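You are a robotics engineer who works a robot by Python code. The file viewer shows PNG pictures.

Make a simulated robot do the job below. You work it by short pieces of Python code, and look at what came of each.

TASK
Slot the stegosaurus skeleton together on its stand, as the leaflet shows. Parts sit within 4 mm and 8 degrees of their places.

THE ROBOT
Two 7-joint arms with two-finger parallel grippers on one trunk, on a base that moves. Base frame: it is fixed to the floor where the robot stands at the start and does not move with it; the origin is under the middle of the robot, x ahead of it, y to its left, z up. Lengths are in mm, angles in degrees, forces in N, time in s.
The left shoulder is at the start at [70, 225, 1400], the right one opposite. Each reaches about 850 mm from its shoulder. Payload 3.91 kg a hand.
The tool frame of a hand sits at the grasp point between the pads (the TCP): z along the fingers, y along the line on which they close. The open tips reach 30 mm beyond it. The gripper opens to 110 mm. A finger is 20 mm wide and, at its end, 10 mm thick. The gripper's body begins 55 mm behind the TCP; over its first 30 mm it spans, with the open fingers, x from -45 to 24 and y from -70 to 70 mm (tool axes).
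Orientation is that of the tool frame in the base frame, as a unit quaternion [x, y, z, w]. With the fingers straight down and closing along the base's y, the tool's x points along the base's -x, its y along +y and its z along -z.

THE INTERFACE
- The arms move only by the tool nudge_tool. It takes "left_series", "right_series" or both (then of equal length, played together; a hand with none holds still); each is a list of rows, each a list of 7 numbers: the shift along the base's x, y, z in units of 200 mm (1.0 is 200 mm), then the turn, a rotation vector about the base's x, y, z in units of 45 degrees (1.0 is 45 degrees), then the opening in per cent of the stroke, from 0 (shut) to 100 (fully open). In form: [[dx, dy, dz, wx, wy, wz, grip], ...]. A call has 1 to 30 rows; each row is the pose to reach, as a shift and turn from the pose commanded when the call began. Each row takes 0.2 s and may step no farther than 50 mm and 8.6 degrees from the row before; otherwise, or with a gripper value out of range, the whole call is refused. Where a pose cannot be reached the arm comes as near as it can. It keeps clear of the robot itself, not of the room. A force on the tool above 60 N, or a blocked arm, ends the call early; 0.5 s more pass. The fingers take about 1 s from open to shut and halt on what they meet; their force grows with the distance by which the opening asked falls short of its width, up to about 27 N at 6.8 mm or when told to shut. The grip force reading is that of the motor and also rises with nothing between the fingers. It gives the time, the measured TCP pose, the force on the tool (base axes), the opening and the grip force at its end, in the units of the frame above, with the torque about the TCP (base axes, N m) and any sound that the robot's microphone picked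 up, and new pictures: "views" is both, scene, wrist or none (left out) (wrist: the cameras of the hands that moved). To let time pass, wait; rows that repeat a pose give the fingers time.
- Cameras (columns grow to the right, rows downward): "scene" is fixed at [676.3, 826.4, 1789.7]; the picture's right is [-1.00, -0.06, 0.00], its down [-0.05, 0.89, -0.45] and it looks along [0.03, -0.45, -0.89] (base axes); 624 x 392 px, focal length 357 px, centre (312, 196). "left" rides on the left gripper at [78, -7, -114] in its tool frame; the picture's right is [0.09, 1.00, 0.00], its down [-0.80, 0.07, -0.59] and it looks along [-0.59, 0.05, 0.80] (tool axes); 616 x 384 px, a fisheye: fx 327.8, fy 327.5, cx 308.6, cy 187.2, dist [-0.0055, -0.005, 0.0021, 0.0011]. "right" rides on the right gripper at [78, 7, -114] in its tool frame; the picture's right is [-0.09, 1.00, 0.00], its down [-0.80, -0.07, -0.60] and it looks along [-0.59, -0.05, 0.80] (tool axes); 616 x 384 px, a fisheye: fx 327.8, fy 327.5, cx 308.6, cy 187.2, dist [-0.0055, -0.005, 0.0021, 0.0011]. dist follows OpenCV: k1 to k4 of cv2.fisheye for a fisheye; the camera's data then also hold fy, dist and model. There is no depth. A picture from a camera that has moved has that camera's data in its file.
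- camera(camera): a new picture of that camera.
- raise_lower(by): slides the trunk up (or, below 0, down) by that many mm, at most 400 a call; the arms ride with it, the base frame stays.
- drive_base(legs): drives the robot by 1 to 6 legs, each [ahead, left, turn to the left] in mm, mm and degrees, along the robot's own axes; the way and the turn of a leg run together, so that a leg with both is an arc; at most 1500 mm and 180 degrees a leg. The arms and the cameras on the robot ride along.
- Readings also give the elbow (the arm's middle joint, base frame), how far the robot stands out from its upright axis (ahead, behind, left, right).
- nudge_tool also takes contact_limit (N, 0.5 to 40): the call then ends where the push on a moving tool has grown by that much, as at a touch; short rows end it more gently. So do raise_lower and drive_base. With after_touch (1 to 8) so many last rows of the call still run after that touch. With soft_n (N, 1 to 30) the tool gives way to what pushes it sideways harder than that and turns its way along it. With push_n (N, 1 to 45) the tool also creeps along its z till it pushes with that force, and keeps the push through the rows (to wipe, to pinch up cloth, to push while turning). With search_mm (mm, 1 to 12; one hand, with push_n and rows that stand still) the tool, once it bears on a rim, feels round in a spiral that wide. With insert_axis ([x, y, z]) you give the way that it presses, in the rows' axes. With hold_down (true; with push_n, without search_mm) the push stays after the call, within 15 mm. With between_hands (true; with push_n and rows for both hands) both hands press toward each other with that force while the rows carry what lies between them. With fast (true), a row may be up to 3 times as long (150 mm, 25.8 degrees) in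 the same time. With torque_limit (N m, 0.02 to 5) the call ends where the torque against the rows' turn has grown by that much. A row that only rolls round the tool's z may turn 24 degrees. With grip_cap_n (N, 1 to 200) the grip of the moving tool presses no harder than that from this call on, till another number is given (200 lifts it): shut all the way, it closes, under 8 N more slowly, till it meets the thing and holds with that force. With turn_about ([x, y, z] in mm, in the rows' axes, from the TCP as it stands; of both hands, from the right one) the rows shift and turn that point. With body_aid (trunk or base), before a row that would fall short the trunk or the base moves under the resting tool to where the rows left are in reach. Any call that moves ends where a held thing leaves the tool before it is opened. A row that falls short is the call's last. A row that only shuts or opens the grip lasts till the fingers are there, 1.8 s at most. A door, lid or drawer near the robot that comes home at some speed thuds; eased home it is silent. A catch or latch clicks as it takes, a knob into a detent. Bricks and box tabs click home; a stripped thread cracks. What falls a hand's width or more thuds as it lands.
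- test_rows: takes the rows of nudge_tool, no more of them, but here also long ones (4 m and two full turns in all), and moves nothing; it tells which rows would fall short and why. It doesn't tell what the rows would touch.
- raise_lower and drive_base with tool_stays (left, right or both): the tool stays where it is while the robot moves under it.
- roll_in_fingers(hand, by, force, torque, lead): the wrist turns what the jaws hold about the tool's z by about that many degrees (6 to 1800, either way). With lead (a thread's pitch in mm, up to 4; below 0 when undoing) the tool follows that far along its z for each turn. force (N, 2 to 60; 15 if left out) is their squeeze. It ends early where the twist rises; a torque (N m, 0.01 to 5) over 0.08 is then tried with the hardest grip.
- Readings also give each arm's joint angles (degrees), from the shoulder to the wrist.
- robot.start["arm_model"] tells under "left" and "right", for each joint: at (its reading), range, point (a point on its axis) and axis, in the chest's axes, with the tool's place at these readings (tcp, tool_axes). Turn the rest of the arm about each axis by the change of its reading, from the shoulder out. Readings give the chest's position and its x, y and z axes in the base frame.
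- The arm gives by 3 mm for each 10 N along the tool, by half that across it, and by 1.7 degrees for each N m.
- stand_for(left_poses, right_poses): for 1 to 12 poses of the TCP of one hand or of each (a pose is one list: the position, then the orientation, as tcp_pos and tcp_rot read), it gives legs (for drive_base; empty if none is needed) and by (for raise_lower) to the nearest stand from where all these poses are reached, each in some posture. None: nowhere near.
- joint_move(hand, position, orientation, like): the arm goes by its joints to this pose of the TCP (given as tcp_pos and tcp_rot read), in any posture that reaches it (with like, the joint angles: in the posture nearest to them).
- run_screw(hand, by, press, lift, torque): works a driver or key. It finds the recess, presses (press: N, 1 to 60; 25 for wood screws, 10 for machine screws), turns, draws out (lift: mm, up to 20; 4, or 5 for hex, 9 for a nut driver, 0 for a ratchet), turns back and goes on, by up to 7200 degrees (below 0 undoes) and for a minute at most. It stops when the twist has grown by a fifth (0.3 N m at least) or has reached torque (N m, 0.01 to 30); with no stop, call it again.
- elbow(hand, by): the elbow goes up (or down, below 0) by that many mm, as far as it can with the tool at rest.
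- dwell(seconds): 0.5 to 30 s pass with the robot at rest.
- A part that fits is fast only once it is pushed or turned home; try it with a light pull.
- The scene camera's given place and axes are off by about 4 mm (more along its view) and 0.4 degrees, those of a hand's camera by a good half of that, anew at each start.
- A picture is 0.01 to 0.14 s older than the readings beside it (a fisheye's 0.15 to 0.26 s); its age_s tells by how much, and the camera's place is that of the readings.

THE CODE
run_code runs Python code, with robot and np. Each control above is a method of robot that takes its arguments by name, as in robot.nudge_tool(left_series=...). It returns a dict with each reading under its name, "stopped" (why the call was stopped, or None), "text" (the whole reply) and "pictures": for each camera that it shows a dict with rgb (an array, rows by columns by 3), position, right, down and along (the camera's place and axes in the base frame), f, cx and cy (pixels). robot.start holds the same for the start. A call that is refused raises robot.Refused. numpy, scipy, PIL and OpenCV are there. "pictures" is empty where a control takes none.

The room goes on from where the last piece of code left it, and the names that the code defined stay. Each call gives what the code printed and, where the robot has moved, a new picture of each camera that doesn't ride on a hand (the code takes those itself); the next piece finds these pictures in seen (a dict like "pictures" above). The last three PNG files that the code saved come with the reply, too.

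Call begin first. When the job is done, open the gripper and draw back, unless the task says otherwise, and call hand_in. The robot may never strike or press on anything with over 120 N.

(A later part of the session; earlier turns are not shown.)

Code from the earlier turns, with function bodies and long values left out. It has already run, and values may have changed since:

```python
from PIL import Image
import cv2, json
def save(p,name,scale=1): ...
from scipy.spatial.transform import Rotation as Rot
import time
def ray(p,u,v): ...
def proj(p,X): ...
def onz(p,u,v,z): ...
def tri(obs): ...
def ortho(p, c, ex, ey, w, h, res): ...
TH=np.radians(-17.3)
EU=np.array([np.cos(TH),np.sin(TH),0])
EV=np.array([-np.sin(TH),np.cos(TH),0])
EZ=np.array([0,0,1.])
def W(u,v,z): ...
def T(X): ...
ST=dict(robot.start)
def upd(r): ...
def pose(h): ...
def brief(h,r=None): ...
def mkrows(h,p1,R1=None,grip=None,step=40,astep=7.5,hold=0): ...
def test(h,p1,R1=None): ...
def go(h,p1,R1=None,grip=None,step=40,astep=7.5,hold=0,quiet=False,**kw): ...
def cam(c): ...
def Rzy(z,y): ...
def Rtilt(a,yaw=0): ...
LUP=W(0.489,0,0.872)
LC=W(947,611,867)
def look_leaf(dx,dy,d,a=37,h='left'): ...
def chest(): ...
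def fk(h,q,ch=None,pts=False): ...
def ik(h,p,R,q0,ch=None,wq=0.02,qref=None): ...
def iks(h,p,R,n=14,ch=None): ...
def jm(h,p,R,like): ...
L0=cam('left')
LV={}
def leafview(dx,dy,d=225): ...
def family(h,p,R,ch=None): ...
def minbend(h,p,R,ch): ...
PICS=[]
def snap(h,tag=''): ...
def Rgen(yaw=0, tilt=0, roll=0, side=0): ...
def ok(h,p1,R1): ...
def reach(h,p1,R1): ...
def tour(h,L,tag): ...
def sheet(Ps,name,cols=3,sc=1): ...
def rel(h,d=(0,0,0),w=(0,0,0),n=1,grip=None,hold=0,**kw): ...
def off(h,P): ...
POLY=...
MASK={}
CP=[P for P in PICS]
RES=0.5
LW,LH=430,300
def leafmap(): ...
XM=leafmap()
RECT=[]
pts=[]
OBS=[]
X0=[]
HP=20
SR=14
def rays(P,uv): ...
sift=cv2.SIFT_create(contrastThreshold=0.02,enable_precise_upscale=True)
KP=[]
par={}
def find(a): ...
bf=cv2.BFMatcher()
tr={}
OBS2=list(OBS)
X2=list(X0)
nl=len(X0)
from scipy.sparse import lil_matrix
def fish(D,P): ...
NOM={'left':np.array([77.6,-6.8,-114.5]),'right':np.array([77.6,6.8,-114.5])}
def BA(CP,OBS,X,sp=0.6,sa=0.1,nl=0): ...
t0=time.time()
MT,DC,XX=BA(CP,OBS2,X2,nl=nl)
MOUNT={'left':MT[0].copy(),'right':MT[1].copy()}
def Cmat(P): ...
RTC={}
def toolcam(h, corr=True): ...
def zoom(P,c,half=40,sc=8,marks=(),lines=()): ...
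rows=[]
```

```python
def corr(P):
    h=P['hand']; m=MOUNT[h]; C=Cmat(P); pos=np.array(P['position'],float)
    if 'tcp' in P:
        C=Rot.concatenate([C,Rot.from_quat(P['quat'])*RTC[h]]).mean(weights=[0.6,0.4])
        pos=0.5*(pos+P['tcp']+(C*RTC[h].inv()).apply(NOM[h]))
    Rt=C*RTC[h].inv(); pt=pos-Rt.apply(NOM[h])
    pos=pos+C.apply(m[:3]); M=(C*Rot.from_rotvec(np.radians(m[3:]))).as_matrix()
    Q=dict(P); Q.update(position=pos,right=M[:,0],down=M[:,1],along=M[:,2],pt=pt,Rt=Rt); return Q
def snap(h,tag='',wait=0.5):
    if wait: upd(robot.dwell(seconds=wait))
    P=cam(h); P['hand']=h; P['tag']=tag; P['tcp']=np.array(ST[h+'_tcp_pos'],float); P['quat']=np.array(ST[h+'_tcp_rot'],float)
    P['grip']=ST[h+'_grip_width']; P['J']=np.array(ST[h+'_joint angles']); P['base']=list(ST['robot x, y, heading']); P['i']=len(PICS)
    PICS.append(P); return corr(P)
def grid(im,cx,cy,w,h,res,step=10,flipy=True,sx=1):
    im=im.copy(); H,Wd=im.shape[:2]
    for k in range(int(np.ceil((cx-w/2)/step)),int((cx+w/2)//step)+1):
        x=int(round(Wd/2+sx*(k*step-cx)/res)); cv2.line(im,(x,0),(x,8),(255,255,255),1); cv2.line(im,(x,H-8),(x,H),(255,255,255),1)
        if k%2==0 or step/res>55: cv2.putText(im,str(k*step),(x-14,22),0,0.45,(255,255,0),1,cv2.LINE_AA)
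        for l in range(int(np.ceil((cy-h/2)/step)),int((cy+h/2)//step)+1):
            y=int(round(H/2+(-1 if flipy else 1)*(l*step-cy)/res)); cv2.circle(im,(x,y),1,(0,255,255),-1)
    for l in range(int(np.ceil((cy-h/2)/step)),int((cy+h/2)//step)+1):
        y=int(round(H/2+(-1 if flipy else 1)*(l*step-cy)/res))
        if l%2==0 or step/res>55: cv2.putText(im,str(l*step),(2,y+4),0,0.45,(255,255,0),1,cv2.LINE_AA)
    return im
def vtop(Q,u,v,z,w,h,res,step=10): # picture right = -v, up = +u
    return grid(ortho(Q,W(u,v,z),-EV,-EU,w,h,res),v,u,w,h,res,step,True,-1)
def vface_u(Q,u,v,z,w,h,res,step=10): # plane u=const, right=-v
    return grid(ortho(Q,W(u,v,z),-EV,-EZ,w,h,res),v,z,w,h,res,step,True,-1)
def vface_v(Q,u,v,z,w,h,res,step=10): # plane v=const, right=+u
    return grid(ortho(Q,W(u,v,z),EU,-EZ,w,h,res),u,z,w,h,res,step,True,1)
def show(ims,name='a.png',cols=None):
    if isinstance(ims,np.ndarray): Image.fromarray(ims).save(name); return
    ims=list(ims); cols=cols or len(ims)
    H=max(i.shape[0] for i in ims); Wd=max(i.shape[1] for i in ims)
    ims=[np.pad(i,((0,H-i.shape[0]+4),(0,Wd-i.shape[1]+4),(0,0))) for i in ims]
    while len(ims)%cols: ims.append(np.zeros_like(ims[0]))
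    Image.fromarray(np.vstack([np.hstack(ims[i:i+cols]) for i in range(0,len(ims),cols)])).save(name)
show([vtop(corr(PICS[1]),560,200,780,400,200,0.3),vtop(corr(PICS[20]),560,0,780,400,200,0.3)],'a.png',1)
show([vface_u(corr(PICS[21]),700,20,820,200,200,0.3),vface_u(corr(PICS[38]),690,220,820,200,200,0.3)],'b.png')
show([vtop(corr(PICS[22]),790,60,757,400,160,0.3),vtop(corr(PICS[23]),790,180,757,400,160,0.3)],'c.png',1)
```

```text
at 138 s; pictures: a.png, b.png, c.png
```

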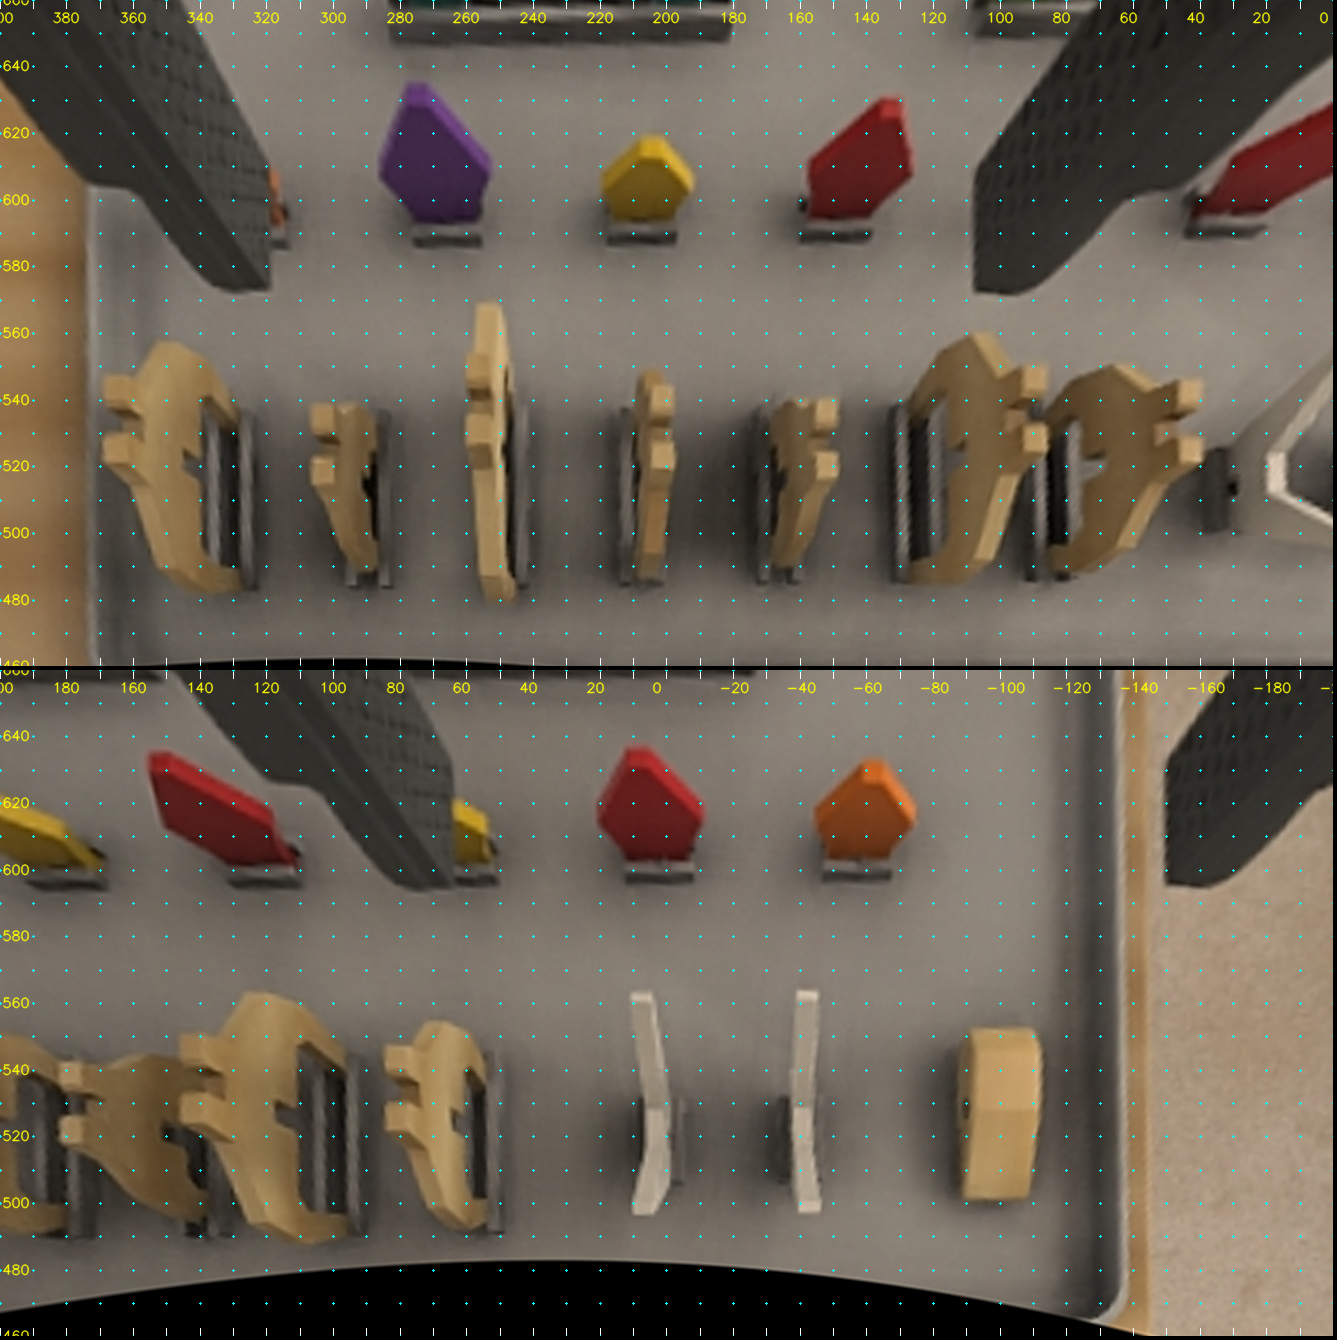

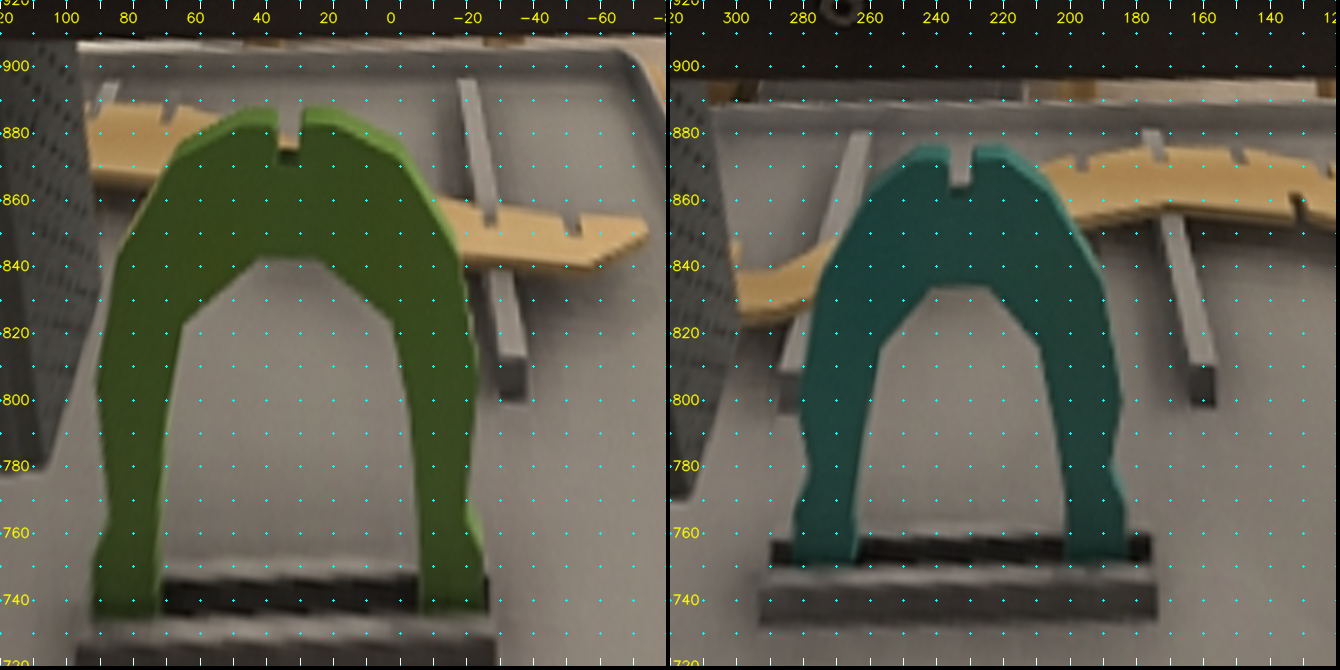

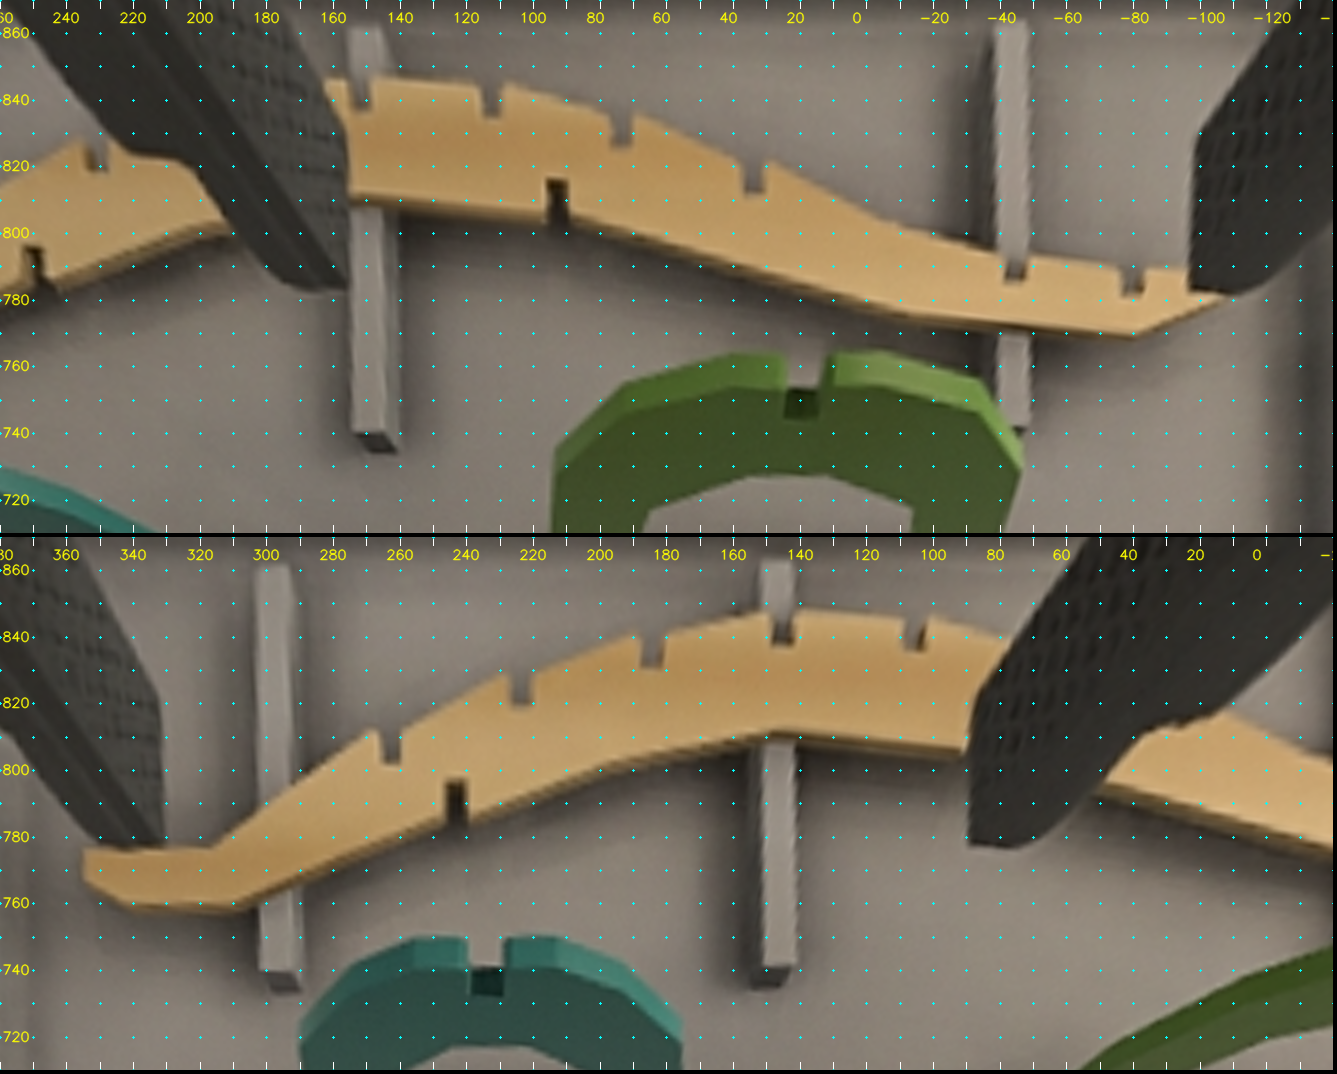

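```python
import copy
class Obj:
    # local axes: x in plane, y normal, z up ; poly (N,2) = (x,z)
    def __init__(s,name,poly=None,t=6,p=(0,0,0),R=None,half=None,edges=True):
        s.name=name; s.t=t; s.p=np.array(p,float); s.R=R if R is not None else Rot.identity(); s.half=None if half is None else np.array(half,float); s._poly=None if poly is None else np.array(poly,float); s.edges=edges
    @property
    def poly(s):
        P=s._poly if s.half is None else np.vstack([s.half,(s.half*[-1,1])[::-1]])
        return P
    def w(s,X): return s.R.apply(X)+s.p
    def cp(s,**k):
        o=copy.deepcopy(s)
        for a,b in k.items(): setattr(o,a,b)
        return o
def inpoly(Q,P):
    x=Q[:,0:1]; y=Q[:,1:2]; A=P; B=np.roll(P,-1,0)
    c=((A[:,1]>y)!=(B[:,1]>y))&(x<(B[:,0]-A[:,0])*(y-A[:,1])/(B[:,1]-A[:,1]+1e-12)+A[:,0])
    return c.sum(1)%2==1
def blocked(o,X,c,eps=0.4):
    M=o.R.as_matrix(); A=(X-o.p)@M; B=(c-o.p)@M; D=B-A; L=np.linalg.norm(D,axis=1); dy=np.where(np.abs(D[:,1])<1e-9,1e-9,D[:,1])
    h=o.t/2-0.02
    t0=(-h-A[:,1])/dy; t1=(h-A[:,1])/dy; lo=np.maximum(np.minimum(t0,t1),eps/L); hi=np.minimum(np.maximum(t0,t1),1)
    out=np.zeros(len(X),bool); k=np.where(hi>lo)[0]
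    if not len(k): return out
    a=(A[k]+D[k]*lo[k,None])[:,[0,2]]; b=(A[k]+D[k]*hi[k,None])[:,[0,2]]; P=o.poly; E=np.roll(P,-1,0)-P; d=b-a
    den=d[:,None,0]*E[None,:,1]-d[:,None,1]*E[None,:,0]; den=np.where(np.abs(den)<1e-12,1e-12,den); q=P[None]-a[:,None]
    s=(q[...,0]*E[None,:,1]-q[...,1]*E[None,:,0])/den; u=(q[...,0]*d[:,None,1]-q[...,1]*d[:,None,0])/den
    out[k]=inpoly(a,P)|((s>0)&(s<1)&(u>0)&(u<1)).any(1); return out
def samples(o,ds=1.2):
    P=o.poly; N=len(P); I=[];Sv=[];Y=[];K=[]
    for i in range(N):
        L=np.linalg.norm(P[(i+1)%N]-P[i]); n=max(1,int((L-1.2)/ds))
        if L>1.5:
            for y in (-.5,.5):
                for s in (0.6+(np.arange(n)+.5)/n*(L-1.2))/L: I.append(i);Sv.append(s);Y.append(y);K.append(0)
        n=max(2,int((o.t-1.2)/ds))
        for y in ((np.arange(n)+.5)/n-.5)*(o.t-1.2)/o.t: I.append(i);Sv.append(0);Y.append(y);K.append(1)
    return np.array(I),np.array(Sv),np.array(Y),np.array(K)
def loc(P,t,I,Sv,Y):
    q=P[I]*(1-Sv[:,None])+P[(I+1)%len(P)]*Sv[:,None]; return np.stack([q[:,0],Y*t,q[:,1]],1)
def vis_edges(o,Q,occ,ds=1.2):
    I,Sv,Y,K=samples(o,ds); P=o.poly; N=len(P); Lc=loc(P,o.t,I,Sv,Y); X=o.w(Lc); c=Q['position']
    E=np.roll(P,-1,0)-P; E/=np.linalg.norm(E,axis=1,keepdims=True)+1e-12
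    sg=np.sign(np.sum(P[:,0]*np.roll(P[:,1],-1)-P[:,1]*np.roll(P[:,0],-1)))
    NN=sg*np.stack([E[:,1],0*E[:,0],-E[:,0]],1)
    n1=NN[I]; n2=np.where(K[:,None]==0,np.stack([0*Y,np.sign(Y),0*Y],1),NN[(I-1)%N])
    V=o.R.inv().apply(c-X); f1=(n1*V).sum(1)>0; f2=(n2*V).sum(1)>0
    sil=f1!=f2; keep=sil|(f1&f2&((n1*n2).sum(1)<0.6))
    for b in [o]+[b for b in occ if b is not o]:
        k=np.where(keep)[0]
        if len(k): keep[k]&=~blocked(b,X[k],c)
    tg=np.where(K[:,None]==0,np.stack([E[I,0],0*Y,E[I,1]],1),[0,1,0])
    uv=proj(Q,X); keep&=(uv[:,0]>4)&(uv[:,0]<Q['rgb'].shape[1]-5)&(uv[:,1]>4)&(uv[:,1]<Q['rgb'].shape[0]-5)
    tt=proj(Q,X+0.1*o.R.apply(tg))-uv; sc=np.linalg.norm(tt,axis=1); tt/=sc[:,None]+1e-12
    k=keep
    return dict(I=I[k],S=Sv[k],Y=Y[k],X=X[k],uv=uv[k],n=np.stack([-tt[k,1],tt[k,0]],1),sil=sil[k],sc=sc[k]*10*ds)
def gripper(p,R,w,pad=0.7):
    out=[]; Rl=R*Rot.from_euler('z',90,degrees=True)   # local x = tool y
    for s in (-1,1):
        y=w/2
        out.append(Obj('f',[(s*(y-0.1),30+pad),(s*(y+10+pad),30+pad),(s*(y+11+pad),6),(s*(y+19+pad),0),(s*(y+20+pad),-56),(s*(y-0.1),-56)],20+2*pad,p,Rl,edges=False))
    out.append(Obj('b',[(-80,-53),(80,-53),(80,-200),(-80,-200)],71,p+R.apply([-10,0,0]),Rl,edges=False))
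    return out
def occ_of(Q,extra=()):
    o=list(extra)
    if 'pt' in Q: o+=gripper(Q['pt'],Q['Rt'],Q['grip'])
    return o+list(Q.get('occ',[]))
def findedges(Q,e,Rr):
    if 'lin' not in Q:
        g=Q['rgb'].astype(np.float32); Q['lin']=cv2.GaussianBlur(g,(0,0),0.5)
    st=0.25; s=np.arange(-Rr-1,Rr+1.01,st); uv=e['uv']; n=e['n']; t=np.stack([n[:,1],-n[:,0]],1); prof=0
    for a in (-0.8,0,0.8):
        q=(uv[:,None]+a*t[:,None]+s[None,:,None]*n[:,None]).astype(np.float32)
        prof=prof+cv2.remap(Q['lin'],q[...,0],q[...,1],cv2.INTER_CUBIC)/3
    g=np.linalg.norm(prof[:,4:]-prof[:,:-4],axis=2); ss=s[2:-2]
    pk=np.zeros_like(g,bool); pk[:,1:-1]=(g[:,1:-1]>=g[:,:-2])&(g[:,1:-1]>g[:,2:])
    score=np.where(pk,np.sqrt(g)*np.exp(-0.5*(ss/(0.8*Rr))**2),0); j=np.clip(score.argmax(1),1,len(ss)-2); r=np.arange(len(j))
    a,b,c=g[r,j-1],g[r,j],g[r,j+1]; d=ss[j]+st*np.clip(0.5*(a-c)/(a-2*b+c-1e-9),-1,1)
    wgt=np.clip((b-5)/15,0,1)*(score.max(1)>0)
    return d,wgt
def movecam(Q,d):
    Q2=dict(Q); r=Rot.from_rotvec(np.radians(d[3:])); Q2['position']=Q['position']+d[:3]
    for k in ('right','down','along'): Q2[k]=r.apply(Q[k])
    if 'pt' in Q: Q2['pt']=Q2['position']+r.apply(Q['pt']-Q['position']); Q2['Rt']=r*Q['Rt']
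    return Q2
def fit(objs,Qs,sig,extra=(),shape=None,camsig=(0.45,0.08),Rs=(5,4,3,2,2,1.5),verbose=True,groups=None):
    # sig: name -> 6 sigmas (local axes; mm, deg); shape: name -> (sigma vertices, sigma thickness)
    shape=shape or {}; base=[o.cp() for o in objs]; Q0=list(Qs); idx={}; sg=[]
    for o in objs:
        idx[o.name]=len(sg); sg+=list(np.maximum(sig.get(o.name,[0]*6),1e-4))
        if o.name in shape:
            nv=(o.half if o.half is not None else o._poly).size; sg+=[shape[o.name][0]]*nv+[max(shape[o.name][1],1e-4)]
    ic=len(sg)
    for Q in Qs:
        cs=Q.get('camsig',camsig); sg+=[cs[0]]*3+[cs[1]]*3
    sg=np.array(sg,float); x=np.zeros(len(sg))
    def mk(k,x):
        b=base[k]; i=idx[b.name]; o=copy.copy(b); o.p=b.p+b.R.apply(x[i:i+3]); o.R=b.R*Rot.from_rotvec(np.radians(x[i+3:i+6]))
        if b.name in shape:
            if b.half is not None: o.half=b.half+x[i+6:i+6+b.half.size].reshape(-1,2); o.t=b.t+x[i+6+b.half.size]
            else: o._poly=b._poly+x[i+6:i+6+b._poly.size].reshape(-1,2); o.t=b.t+x[i+6+b._poly.size]
        return o
    ends=[idx[o.name] for o in objs][1:]+[ic]
    for Rr in Rs:
        cur=[mk(k,x) for k in range(len(objs))]; Js=[];rs=[];ws=[]
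        for j,Q in enumerate(Q0):
            dc=x[ic+6*j:ic+6*j+6]; Qc=movecam(Q,dc); occ=occ_of(Qc,list(cur)+list(extra))
            es=[vis_edges(o,Qc,occ) for o in cur]
            alluv=np.vstack([e['uv'] for e in es]); alln=np.vstack([e['n'] for e in es])
            for k,(o,e) in enumerate(zip(cur,es)):
                if len(e['I'])==0: continue
                d,wg=findedges(Qc,e,Rr); Q['lin']=Qc['lin']
                dd=alluv[None]-e['uv'][:,None]; dn=np.abs((dd*e['n'][:,None]).sum(2)); dt=np.abs(dd[...,0]*e['n'][:,None,1]-dd[...,1]*e['n'][:,None,0])
                near=((dn>0.35)&(dn<2.3)&(dt<1.2)&(np.abs(e['n']@alln.T)>0.8)).any(1)
                wg=wg*np.where(near,0.25,1)*np.where(e['sil'],1,0.6)*np.sqrt(np.clip(e['sc']/4,0,1))
                Jm=np.zeros((len(d),len(x))); u0=e['uv']
                for a in range(idx[o.name],ends[k]):
                    if sg[a]<2e-4: continue
                    x2=x.copy(); x2[a]+=0.01; o2=mk(k,x2); Jm[:,a]=((proj(Qc,o2.w(loc(o2.poly,o2.t,e['I'],e['S'],e['Y'])))-u0)*e['n']).sum(1)/0.01
                for a in range(6):
                    d2=dc.copy(); d2[a]+=0.01; Jm[:,ic+6*j+a]=((proj(movecam(Q,d2),e['X'])-u0)*e['n']).sum(1)/0.01
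                Js.append(Jm); rs.append(d); ws.append(wg)
        Jm=np.vstack(Js); r=np.concatenate(rs); wg=np.concatenate(ws); dx=np.zeros(len(x)); c=max(0.5,Rr/3.)
        for it in range(6):
            res=r-Jm@dx; w2=(wg/0.5)**2/(1+(res/(c*(3 if it==0 else 1)))**2)
            H=Jm.T@(Jm*w2[:,None])+np.diag(1/sg**2); dx=np.linalg.solve(H,Jm.T@(w2*r)-x/sg**2)
        x=x+dx
    res=r-Jm@dx; cov=np.linalg.inv(H); sd=np.sqrt(np.diag(cov))
    cur=[mk(k,x) for k in range(len(objs))]; Qn=[movecam(Q,x[ic+6*j:ic+6*j+6]) for j,Q in enumerate(Q0)]
    if verbose:
        print('fit n',len(r),'rms',round(float(np.sqrt((wg**2*res**2).sum()/(wg**2).sum())),2),'cam moves',np.round([np.linalg.norm(x[ic+6*j:ic+6*j+3]) for j in range(len(Q0))],1))
        for o in cur:
            i=idx[o.name]
            if sg[i:i+6].max()>2e-4: print('  ',o.name,'T',T(o.p),'ypr',ypr(o),'d',x[i:i+6],'sd',sd[i:i+6],'t',round(o.t,2))
    return cur,Qn
RT=Rot.from_euler('z',TH)
def Ryaw(a): return RT*Rot.from_euler('z',a,degrees=True)   # local x at angle a from u
def ypr(o): return (RT.inv()*o.R).as_euler('ZYX',degrees=True)
def overlay(Q,objs,c=None,half=None,size=640,extra=(),dots=True):
    occ=occ_of(Q,list(objs)+list(extra)); es=[vis_edges(o,Q,occ,1.5) for o in objs]
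    if c is None:
        uv=np.vstack([e['uv'] for e in es]); 
        if len(uv)==0: return np.zeros((size,size,3),np.uint8)
        c=(uv.min(0)+uv.max(0))/2; half=half or int((uv.max(0)-uv.min(0)).max()/2+8)
    elif len(c)==3: c=proj(Q,c)
    sc=size/(2*half); x0,y0=c[0]-half,c[1]-half
    im=cv2.warpAffine(Q['rgb'],np.array([[sc,0,-x0*sc],[0,sc,-y0*sc]]),(size,size),flags=cv2.INTER_CUBIC)
    im=(255*(im/255.)**0.75).astype(np.uint8)
    cols=[(255,0,255),(0,255,255),(255,255,0),(255,80,80),(80,80,255)]
    if dots:
      for k,e in enumerate(es):
        for u,v in e['uv']: cv2.circle(im,(int(round((u-x0)*sc*16)),int(round((v-y0)*sc*16))),14,cols[k%5],-1,cv2.LINE_AA,4)
    if Q['down'][2]>0: im=np.ascontiguousarray(im[::-1,::-1])
    return im
# rough triangulation for leg planes
for nm,Ps in [('green',[21,22,34,35]),('teal',[23,38,33,31])]:
    show([vtop(corr(PICS[i]),680,33 if nm=='green' else 233,748,140,60,0.2) for i in Ps],nm+'.png',2)
```

```text
at 138 s; pictures: green.png, teal.png
```

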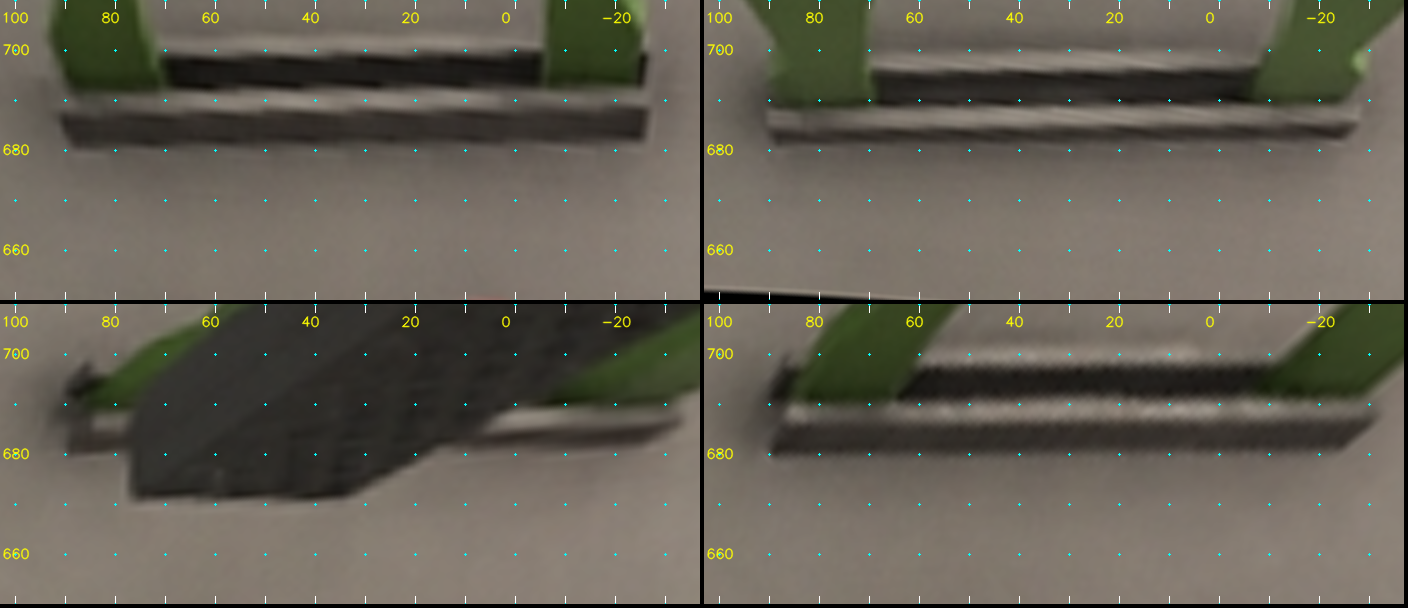

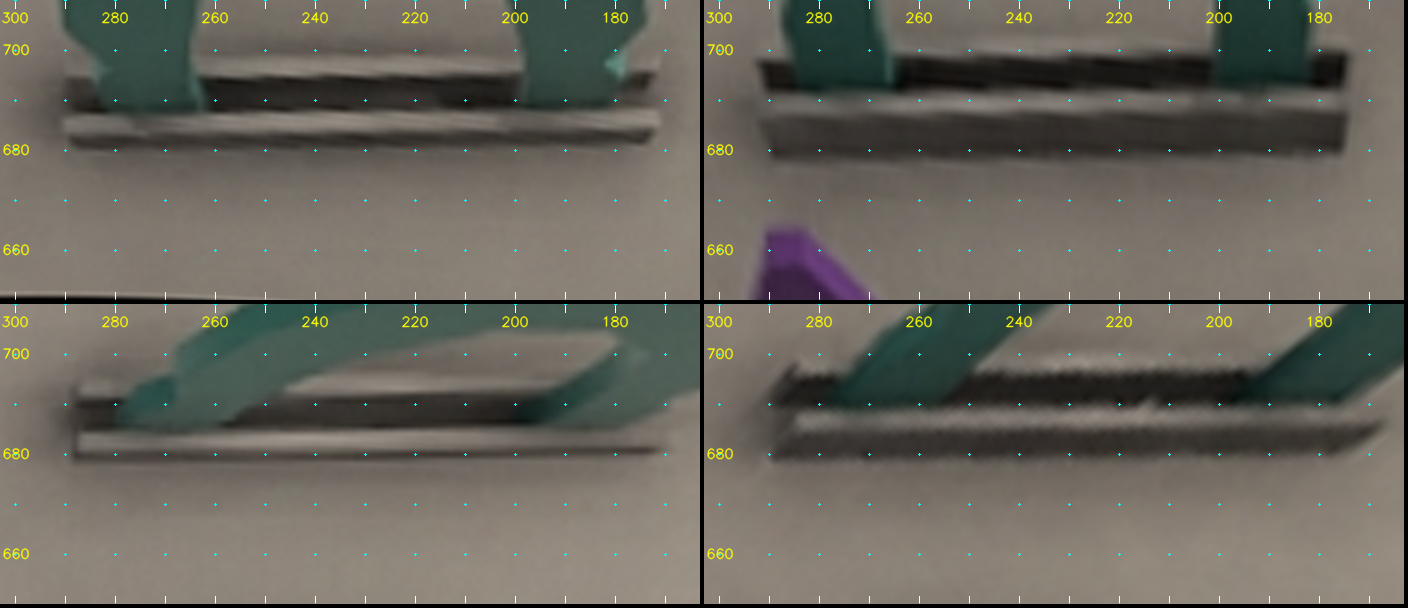

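```python
def sweep(Qs,u,v,w,h,zs,res=0.7):
    out=[]
    for z in zs:
        ims=[cv2.GaussianBlur(ortho(Q,W(u,v,z),-EV,-EU,w,h,res).astype(np.float32),(0,0),1) for Q in Qs]
        ims=[i-cv2.GaussianBlur(i,(0,0),10) for i in ims]; ims=[i/np.linalg.norm(i) for i in ims]
        out.append(np.mean([(a*b).sum() for k,a in enumerate(ims) for b in ims[k+1:]]))
    k=int(np.argmax(out)); return zs[k],round(out[k],3)
C=lambda *i:[corr(PICS[k]) for k in i]
zs=np.arange(725,785,0.5)
print('table',sweep(C(4,5,8,9),740,600,80,80,zs),sweep(C(8,9,10,16),720,560,60,60,zs))
print('stand',sweep(C(0,2,3,14),635,868,25,25,zs),sweep(C(0,2,3,14),565,905,25,25,zs))
print('spine',sweep(C(22,23),825,110,50,40,zs),sweep(C(23,24),800,250,50,40,zs))
show([vtop(q,567,820,767,260,240,0.4) for q in C(0,2,14,18)],'a.png',2)
```

```text
table (np.float64(772.0), np.float32(0.173)) (np.float64(748.0), np.float32(0.15))
stand (np.float64(764.5), np.float32(0.786)) (np.float64(766.0), np.float32(0.935))
spine (np.float64(770.0), np.float32(0.592)) (np.float64(767.0), np.float32(0.914))
at 138 s; pictures: a.png
```

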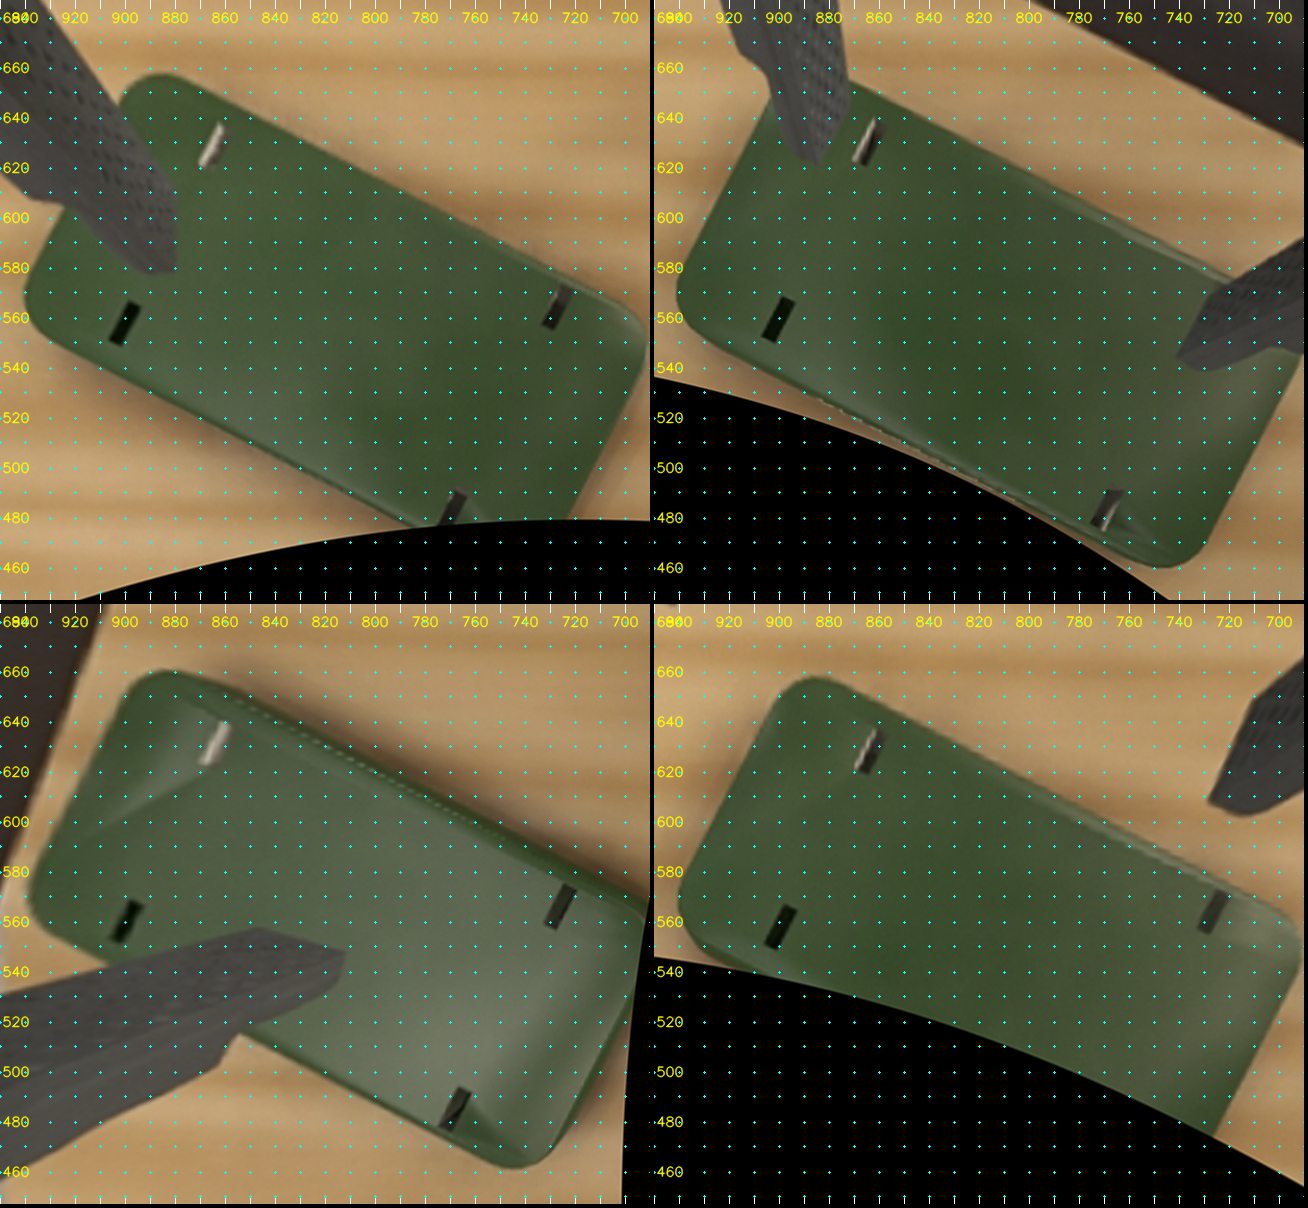

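```python
show([vface_u(corr(PICS[21]),685.5,32,820,140,170,0.2),vface_u(corr(PICS[38]),684.5,232,820,140,170,0.2)],'b.png')
```

```text
at 138 s; pictures: b.png
```

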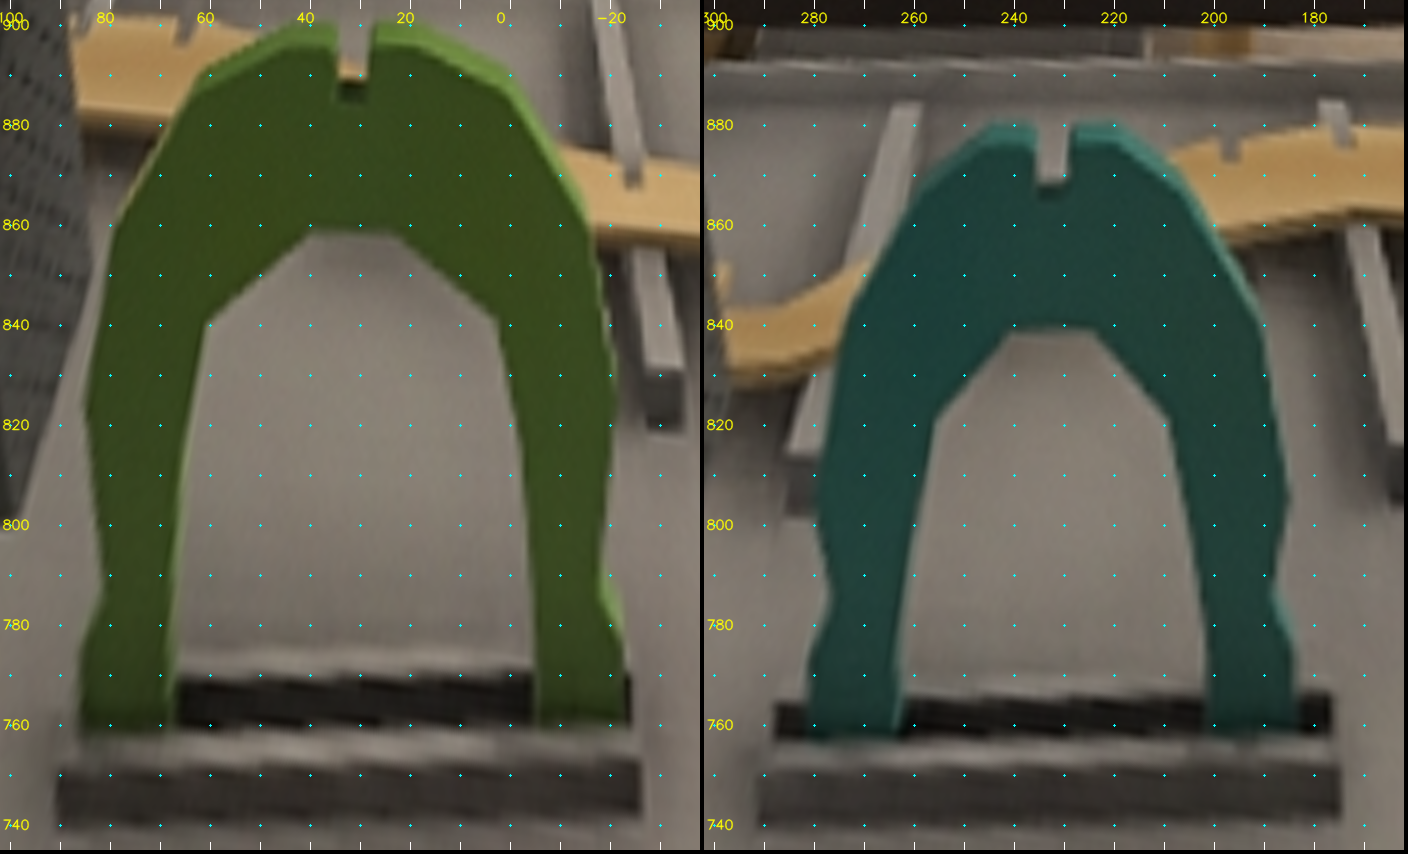

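```python
G=Obj('green',half=[(3.3,-11.5),(3.3,0),(13.5,0),(31,-9.5),(47.5,-37),(52.7,-72),(49.7,-110),(54.2,-122),(54.2,-148),(36.3,-148),(36.3,-122),(34,-82),(29.3,-55.5),(9,-37.5)],p=W(688.5,31.5,896),R=Ryaw(90.5))
Tl=Obj('teal',half=[(3.3,-11),(3.3,0),(12,0),(25.5,-9.5),(41,-36),(47,-71),(44.3,-91),(48.3,-102),(48.3,-128.5),(30.7,-128.5),(30.7,-102),(28,-79),(23.3,-55.5),(8.5,-37.5)],p=W(687.5,232.5,876.5),R=Ryaw(90.5))
def box(u,v,z0,z1,lu,lv,yaw=0): return Obj('box',[(-lu/2,0),(lu/2,0),(lu/2,z1-z0),(-lu/2,z1-z0)],lv,W(u,v,z0),Ryaw(yaw),edges=False)
rails=[box(688,31,740,761,18,120),box(687,232,740,761,18,120)]
Qs=C(21,22,23,35,36,37,38,33,32)
t0=time.time()
(G,Tl),Qn=fit([G,Tl],Qs,{'green':[3,3,3,1,1,2],'teal':[3,3,3,1,1,2]},extra=rails,Rs=(5,4,3))
(G,Tl),Qn=fit([G,Tl],Qs,{'green':[3,3,3,1,1,2],'teal':[3,3,3,1,1,2]},extra=rails,shape={'green':(1,0.5),'teal':(1,0.5)},Rs=(4,3,2,2,1.5))
print(time.time()-t0); print(G.half.round(1).tolist(),Tl.half.round(1).tolist())
show([overlay(Qn[0],[G],extra=rails),overlay(Qn[3],[G],extra=rails),overlay(Qn[6],[Tl],extra=rails),overlay(Qn[7],[Tl],extra=rails)],'a.png',2)
```

```text
fit n 7499 rms 0.51 cam moves [0.2 0.1 1.  0.5 0.9 1.1 1.  0.3 0.3]
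   green T [688.04  32.23 895.6 ] ypr [90.44  0.03 -0.05] d [ 0.73  0.45 -0.4  -0.05  0.03 -0.06] sd [0.22 0.23 0.25 0.07 0.07 0.07] t 6
   teal T [686.68 230.75 877.14] ypr [90.57  0.05  0.08] d [-1.75  0.84  0.64  0.08  0.05  0.07] sd [0.23 0.23 0.27 0.07 0.08 0.08] t 6
fit n 7425 rms 0.24 cam moves [0.4 0.2 0.8 0.5 0.6 0.3 0.7 0.2 0.6]
   green T [688.84  31.93 894.68] ypr [90.51  0.03 -0.  ] d [-0.3  -0.8  -0.92  0.05  0.    0.07] sd [0.25 0.29 0.49 0.09 0.07 0.08] t 5.67
   teal T [687.1  231.24 876.3 ] ypr [90.56  0.08  0.05] d [ 0.49 -0.43 -0.84 -0.03  0.02 -0.02] sd [0.25 0.27 0.51 0.08 0.09 0.08] t 5.71
10.737788915634155
[[3.0, -12.0], [3.5, -0.4], [12.9, 0.0], [31.6, -9.7], [47.7, -36.7], [53.5, -71.7], [49.7, -109.9], [54.7, -121.8], [54.5, -148.0], [36.1, -148.0], [37.1, -121.9], [34.2, -82.0], [29.2, -55.6], [8.1, -37.5]] [[3.2, -11.5], [3.3, -0.1], [12.4, 0.7], [25.8, -9.5], [41.6, -36.1], [47.5, -71.1], [43.8, -91.5], [48.3, -102.3], [48.9, -128.5], [30.6, -128.5], [31.2, -101.8], [27.8, -79.1], [23.2, -55.2], [8.1, -37.1]]
at 138 s; pictures: a.png
```

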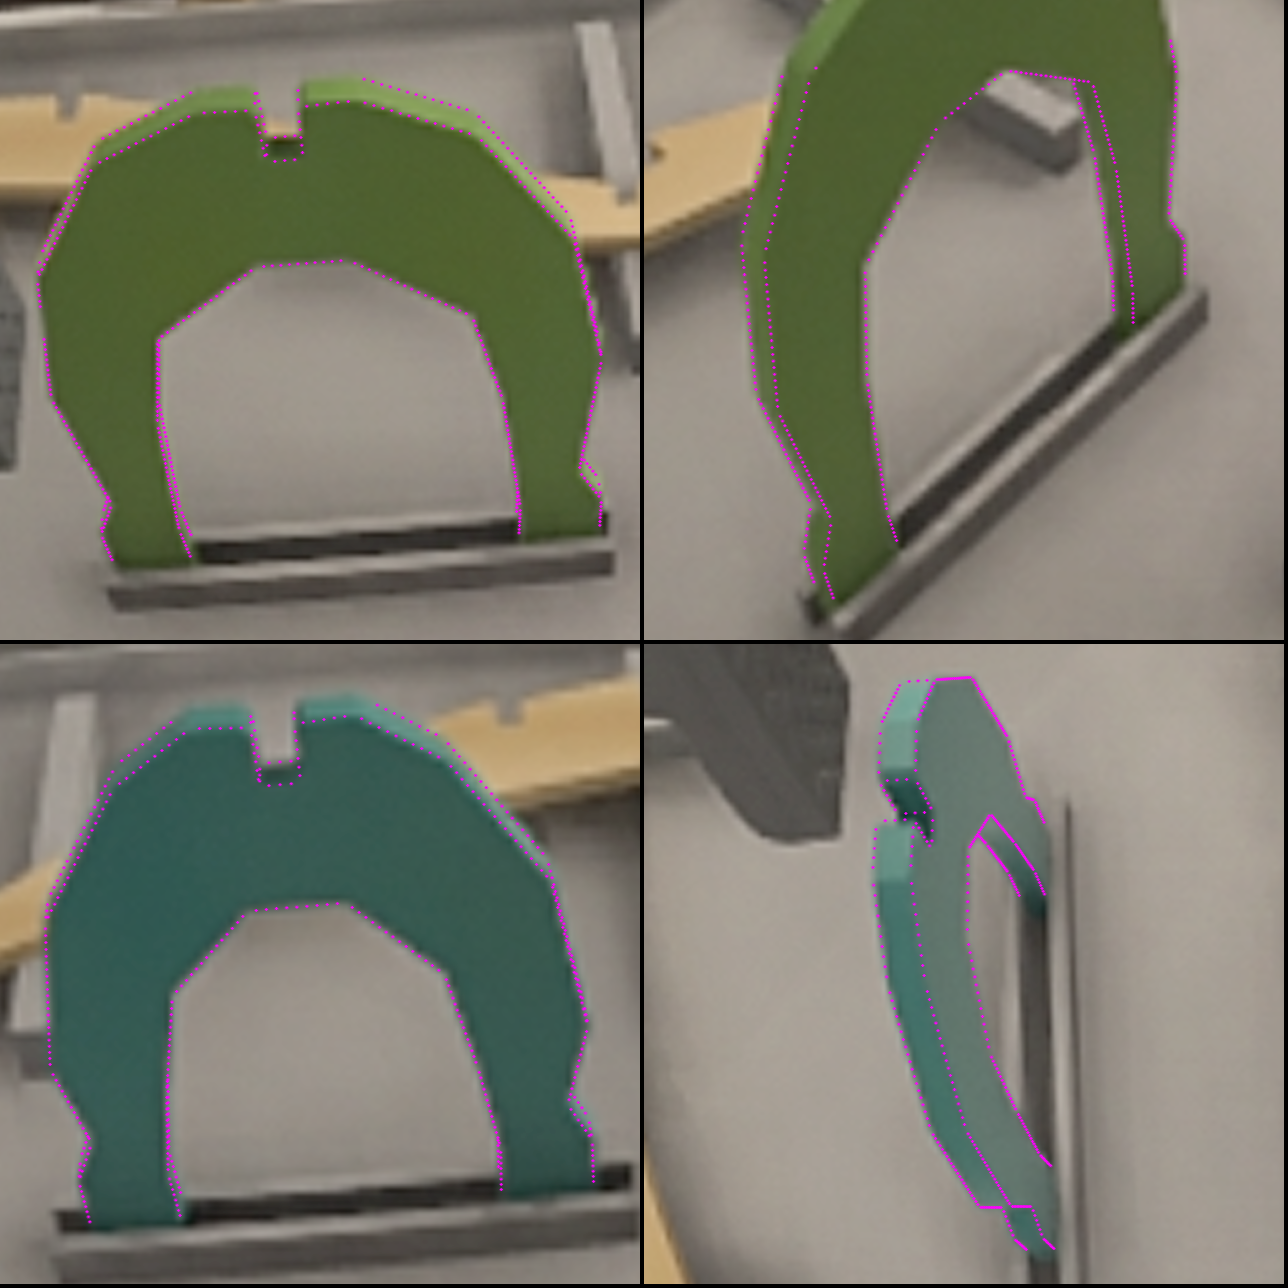

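```python
_samples=samples
def samples(o,ds=1.2):
    I,Sv,Y,K=_samples(o,ds)
    if o.t<1: k=(K==0)&(Y>0); return I[k],Sv[k],Y[k],K[k]
    return I,Sv,Y,K
def flat(a): return Ryaw(a)*Rot.from_euler('x',90,degrees=True)   # local y = up
SL=[Obj(n,half=[(9.5,3.3),(9.5,-3.3)],t=0.02,p=W(u,v,765.5),R=flat(-27)) for n,u,v in [('F1',628.5,865),('F2',558.5,900),('R1',565,726.5),('R2',483.5,767.5)]]
Qs=C(0,2,3,14,18,13)
SL2,Qn=fit(SL,Qs,{o.name:[2,1,2,0,2,0] for o in SL},Rs=(3,3,2,2),shape={o.name:(0.4,0) for o in SL})
for o in SL2: print(o.half)
show([overlay(q,[o],c=o.p,half=22,size=300) for q in Qn[:5] for o in SL2],'a.png',4)
def basepose():
    x,y,hd=ST['robot x, y, heading']; return np.array([x,y,0.]),hd
def station(u,v,hd=0,tol=6):
    for it in range(2):
        b,h0=basepose(); d=Rot.from_euler('z',-h0,degrees=True).apply(W(u,v,0)-b); dh=hd+np.degrees(TH)-h0
        if np.linalg.norm(d)<tol and abs(dh)<1: break
        legs=[[float(d[0]),float(d[1]),0]] if abs(dh)<0.5 else [[float(d[0]),float(d[1]),0],[0,0,float(dh)]]
        r=upd(robot.drive_base(legs=legs))
        if r['stopped']: print('DRIVE STOP',r['text']); break
    b,h0=basepose(); print('base',T(b)[:2],round(h0-np.degrees(TH),1))
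def relb(a,l,z):
    b,h0=basepose(); return b+Rot.from_euler('z',h0,degrees=True).apply([a,l,z])
def hdg(): return basepose()[1]-np.degrees(TH)
def park_right(): go('right',relb(480,-270,1060),Rgen(hdg(),40),quiet=True)
park_right()
go('left',relb(500,230,1000),Rgen(-60,0))
station(120,30)
```

```text
fit n 705 rms 0.34 cam moves [0.4 0.6 0.4 0.6 0.6 0.3]
   F1 T [629.77 864.37 765.55] ypr [-27.35   0.    90.  ] d [ 1.41  0.05 -0.02  0.   -0.35  0.  ] sd [0.37 0.47 0.47 0.   1.   0.  ] t 0.02
   F2 T [558.93 900.61 765.75] ypr [-27.2   0.   90. ] d [ 0.11  0.25 -0.74  0.   -0.2   0.  ] sd [0.29 0.47 0.45 0.   0.82 0.  ] t 0.02
   R1 T [565.15 726.33 765.74] ypr [-27.54  -0.    90.  ] d [ 0.21  0.24  0.08  0.   -0.54  0.  ] sd [0.31 0.41 0.39 0.   0.92 0.  ] t 0.02
   R2 T [482.82 768.96 765.47] ypr [-26.87   0.    90.  ] d [-1.27 -0.03 -0.99  0.    0.13  0.  ] sd [0.37 0.42 0.39 0.   1.04 0.  ] t 0.02
[[ 9.32  3.3 ]
 [ 9.2  -3.3 ]]
[[ 9.29  3.01]
 [ 9.22 -3.04]]
[[ 9.36  3.07]
 [ 9.35 -3.06]]
[[ 9.09  3.2 ]
 [ 8.95 -3.24]]
right T [ 571.4   218.08 1057.5 ] z [ 0.64  0.01 -0.77] y [-0.    1.    0.01] F [ 0.15 -0.16 -0.2 ] w 110.1 gf 0.0 J [-15  -4  14 121 -22 -64   9] stop None
   err 3.8 0.4
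left T [ 595.11  720.36 1000.1 ] z [ 0.  0. -1.] y [0.87 0.5  0.01] F [ 0.   0.  -0.5] w 110.1 gf 0.0 J [ 55  40 -66  79 -84 -26  61] stop None
   err 3.3 0.4
base [116.97  29.  ] 0.0
at 145 s; pictures: scene, a.png
```

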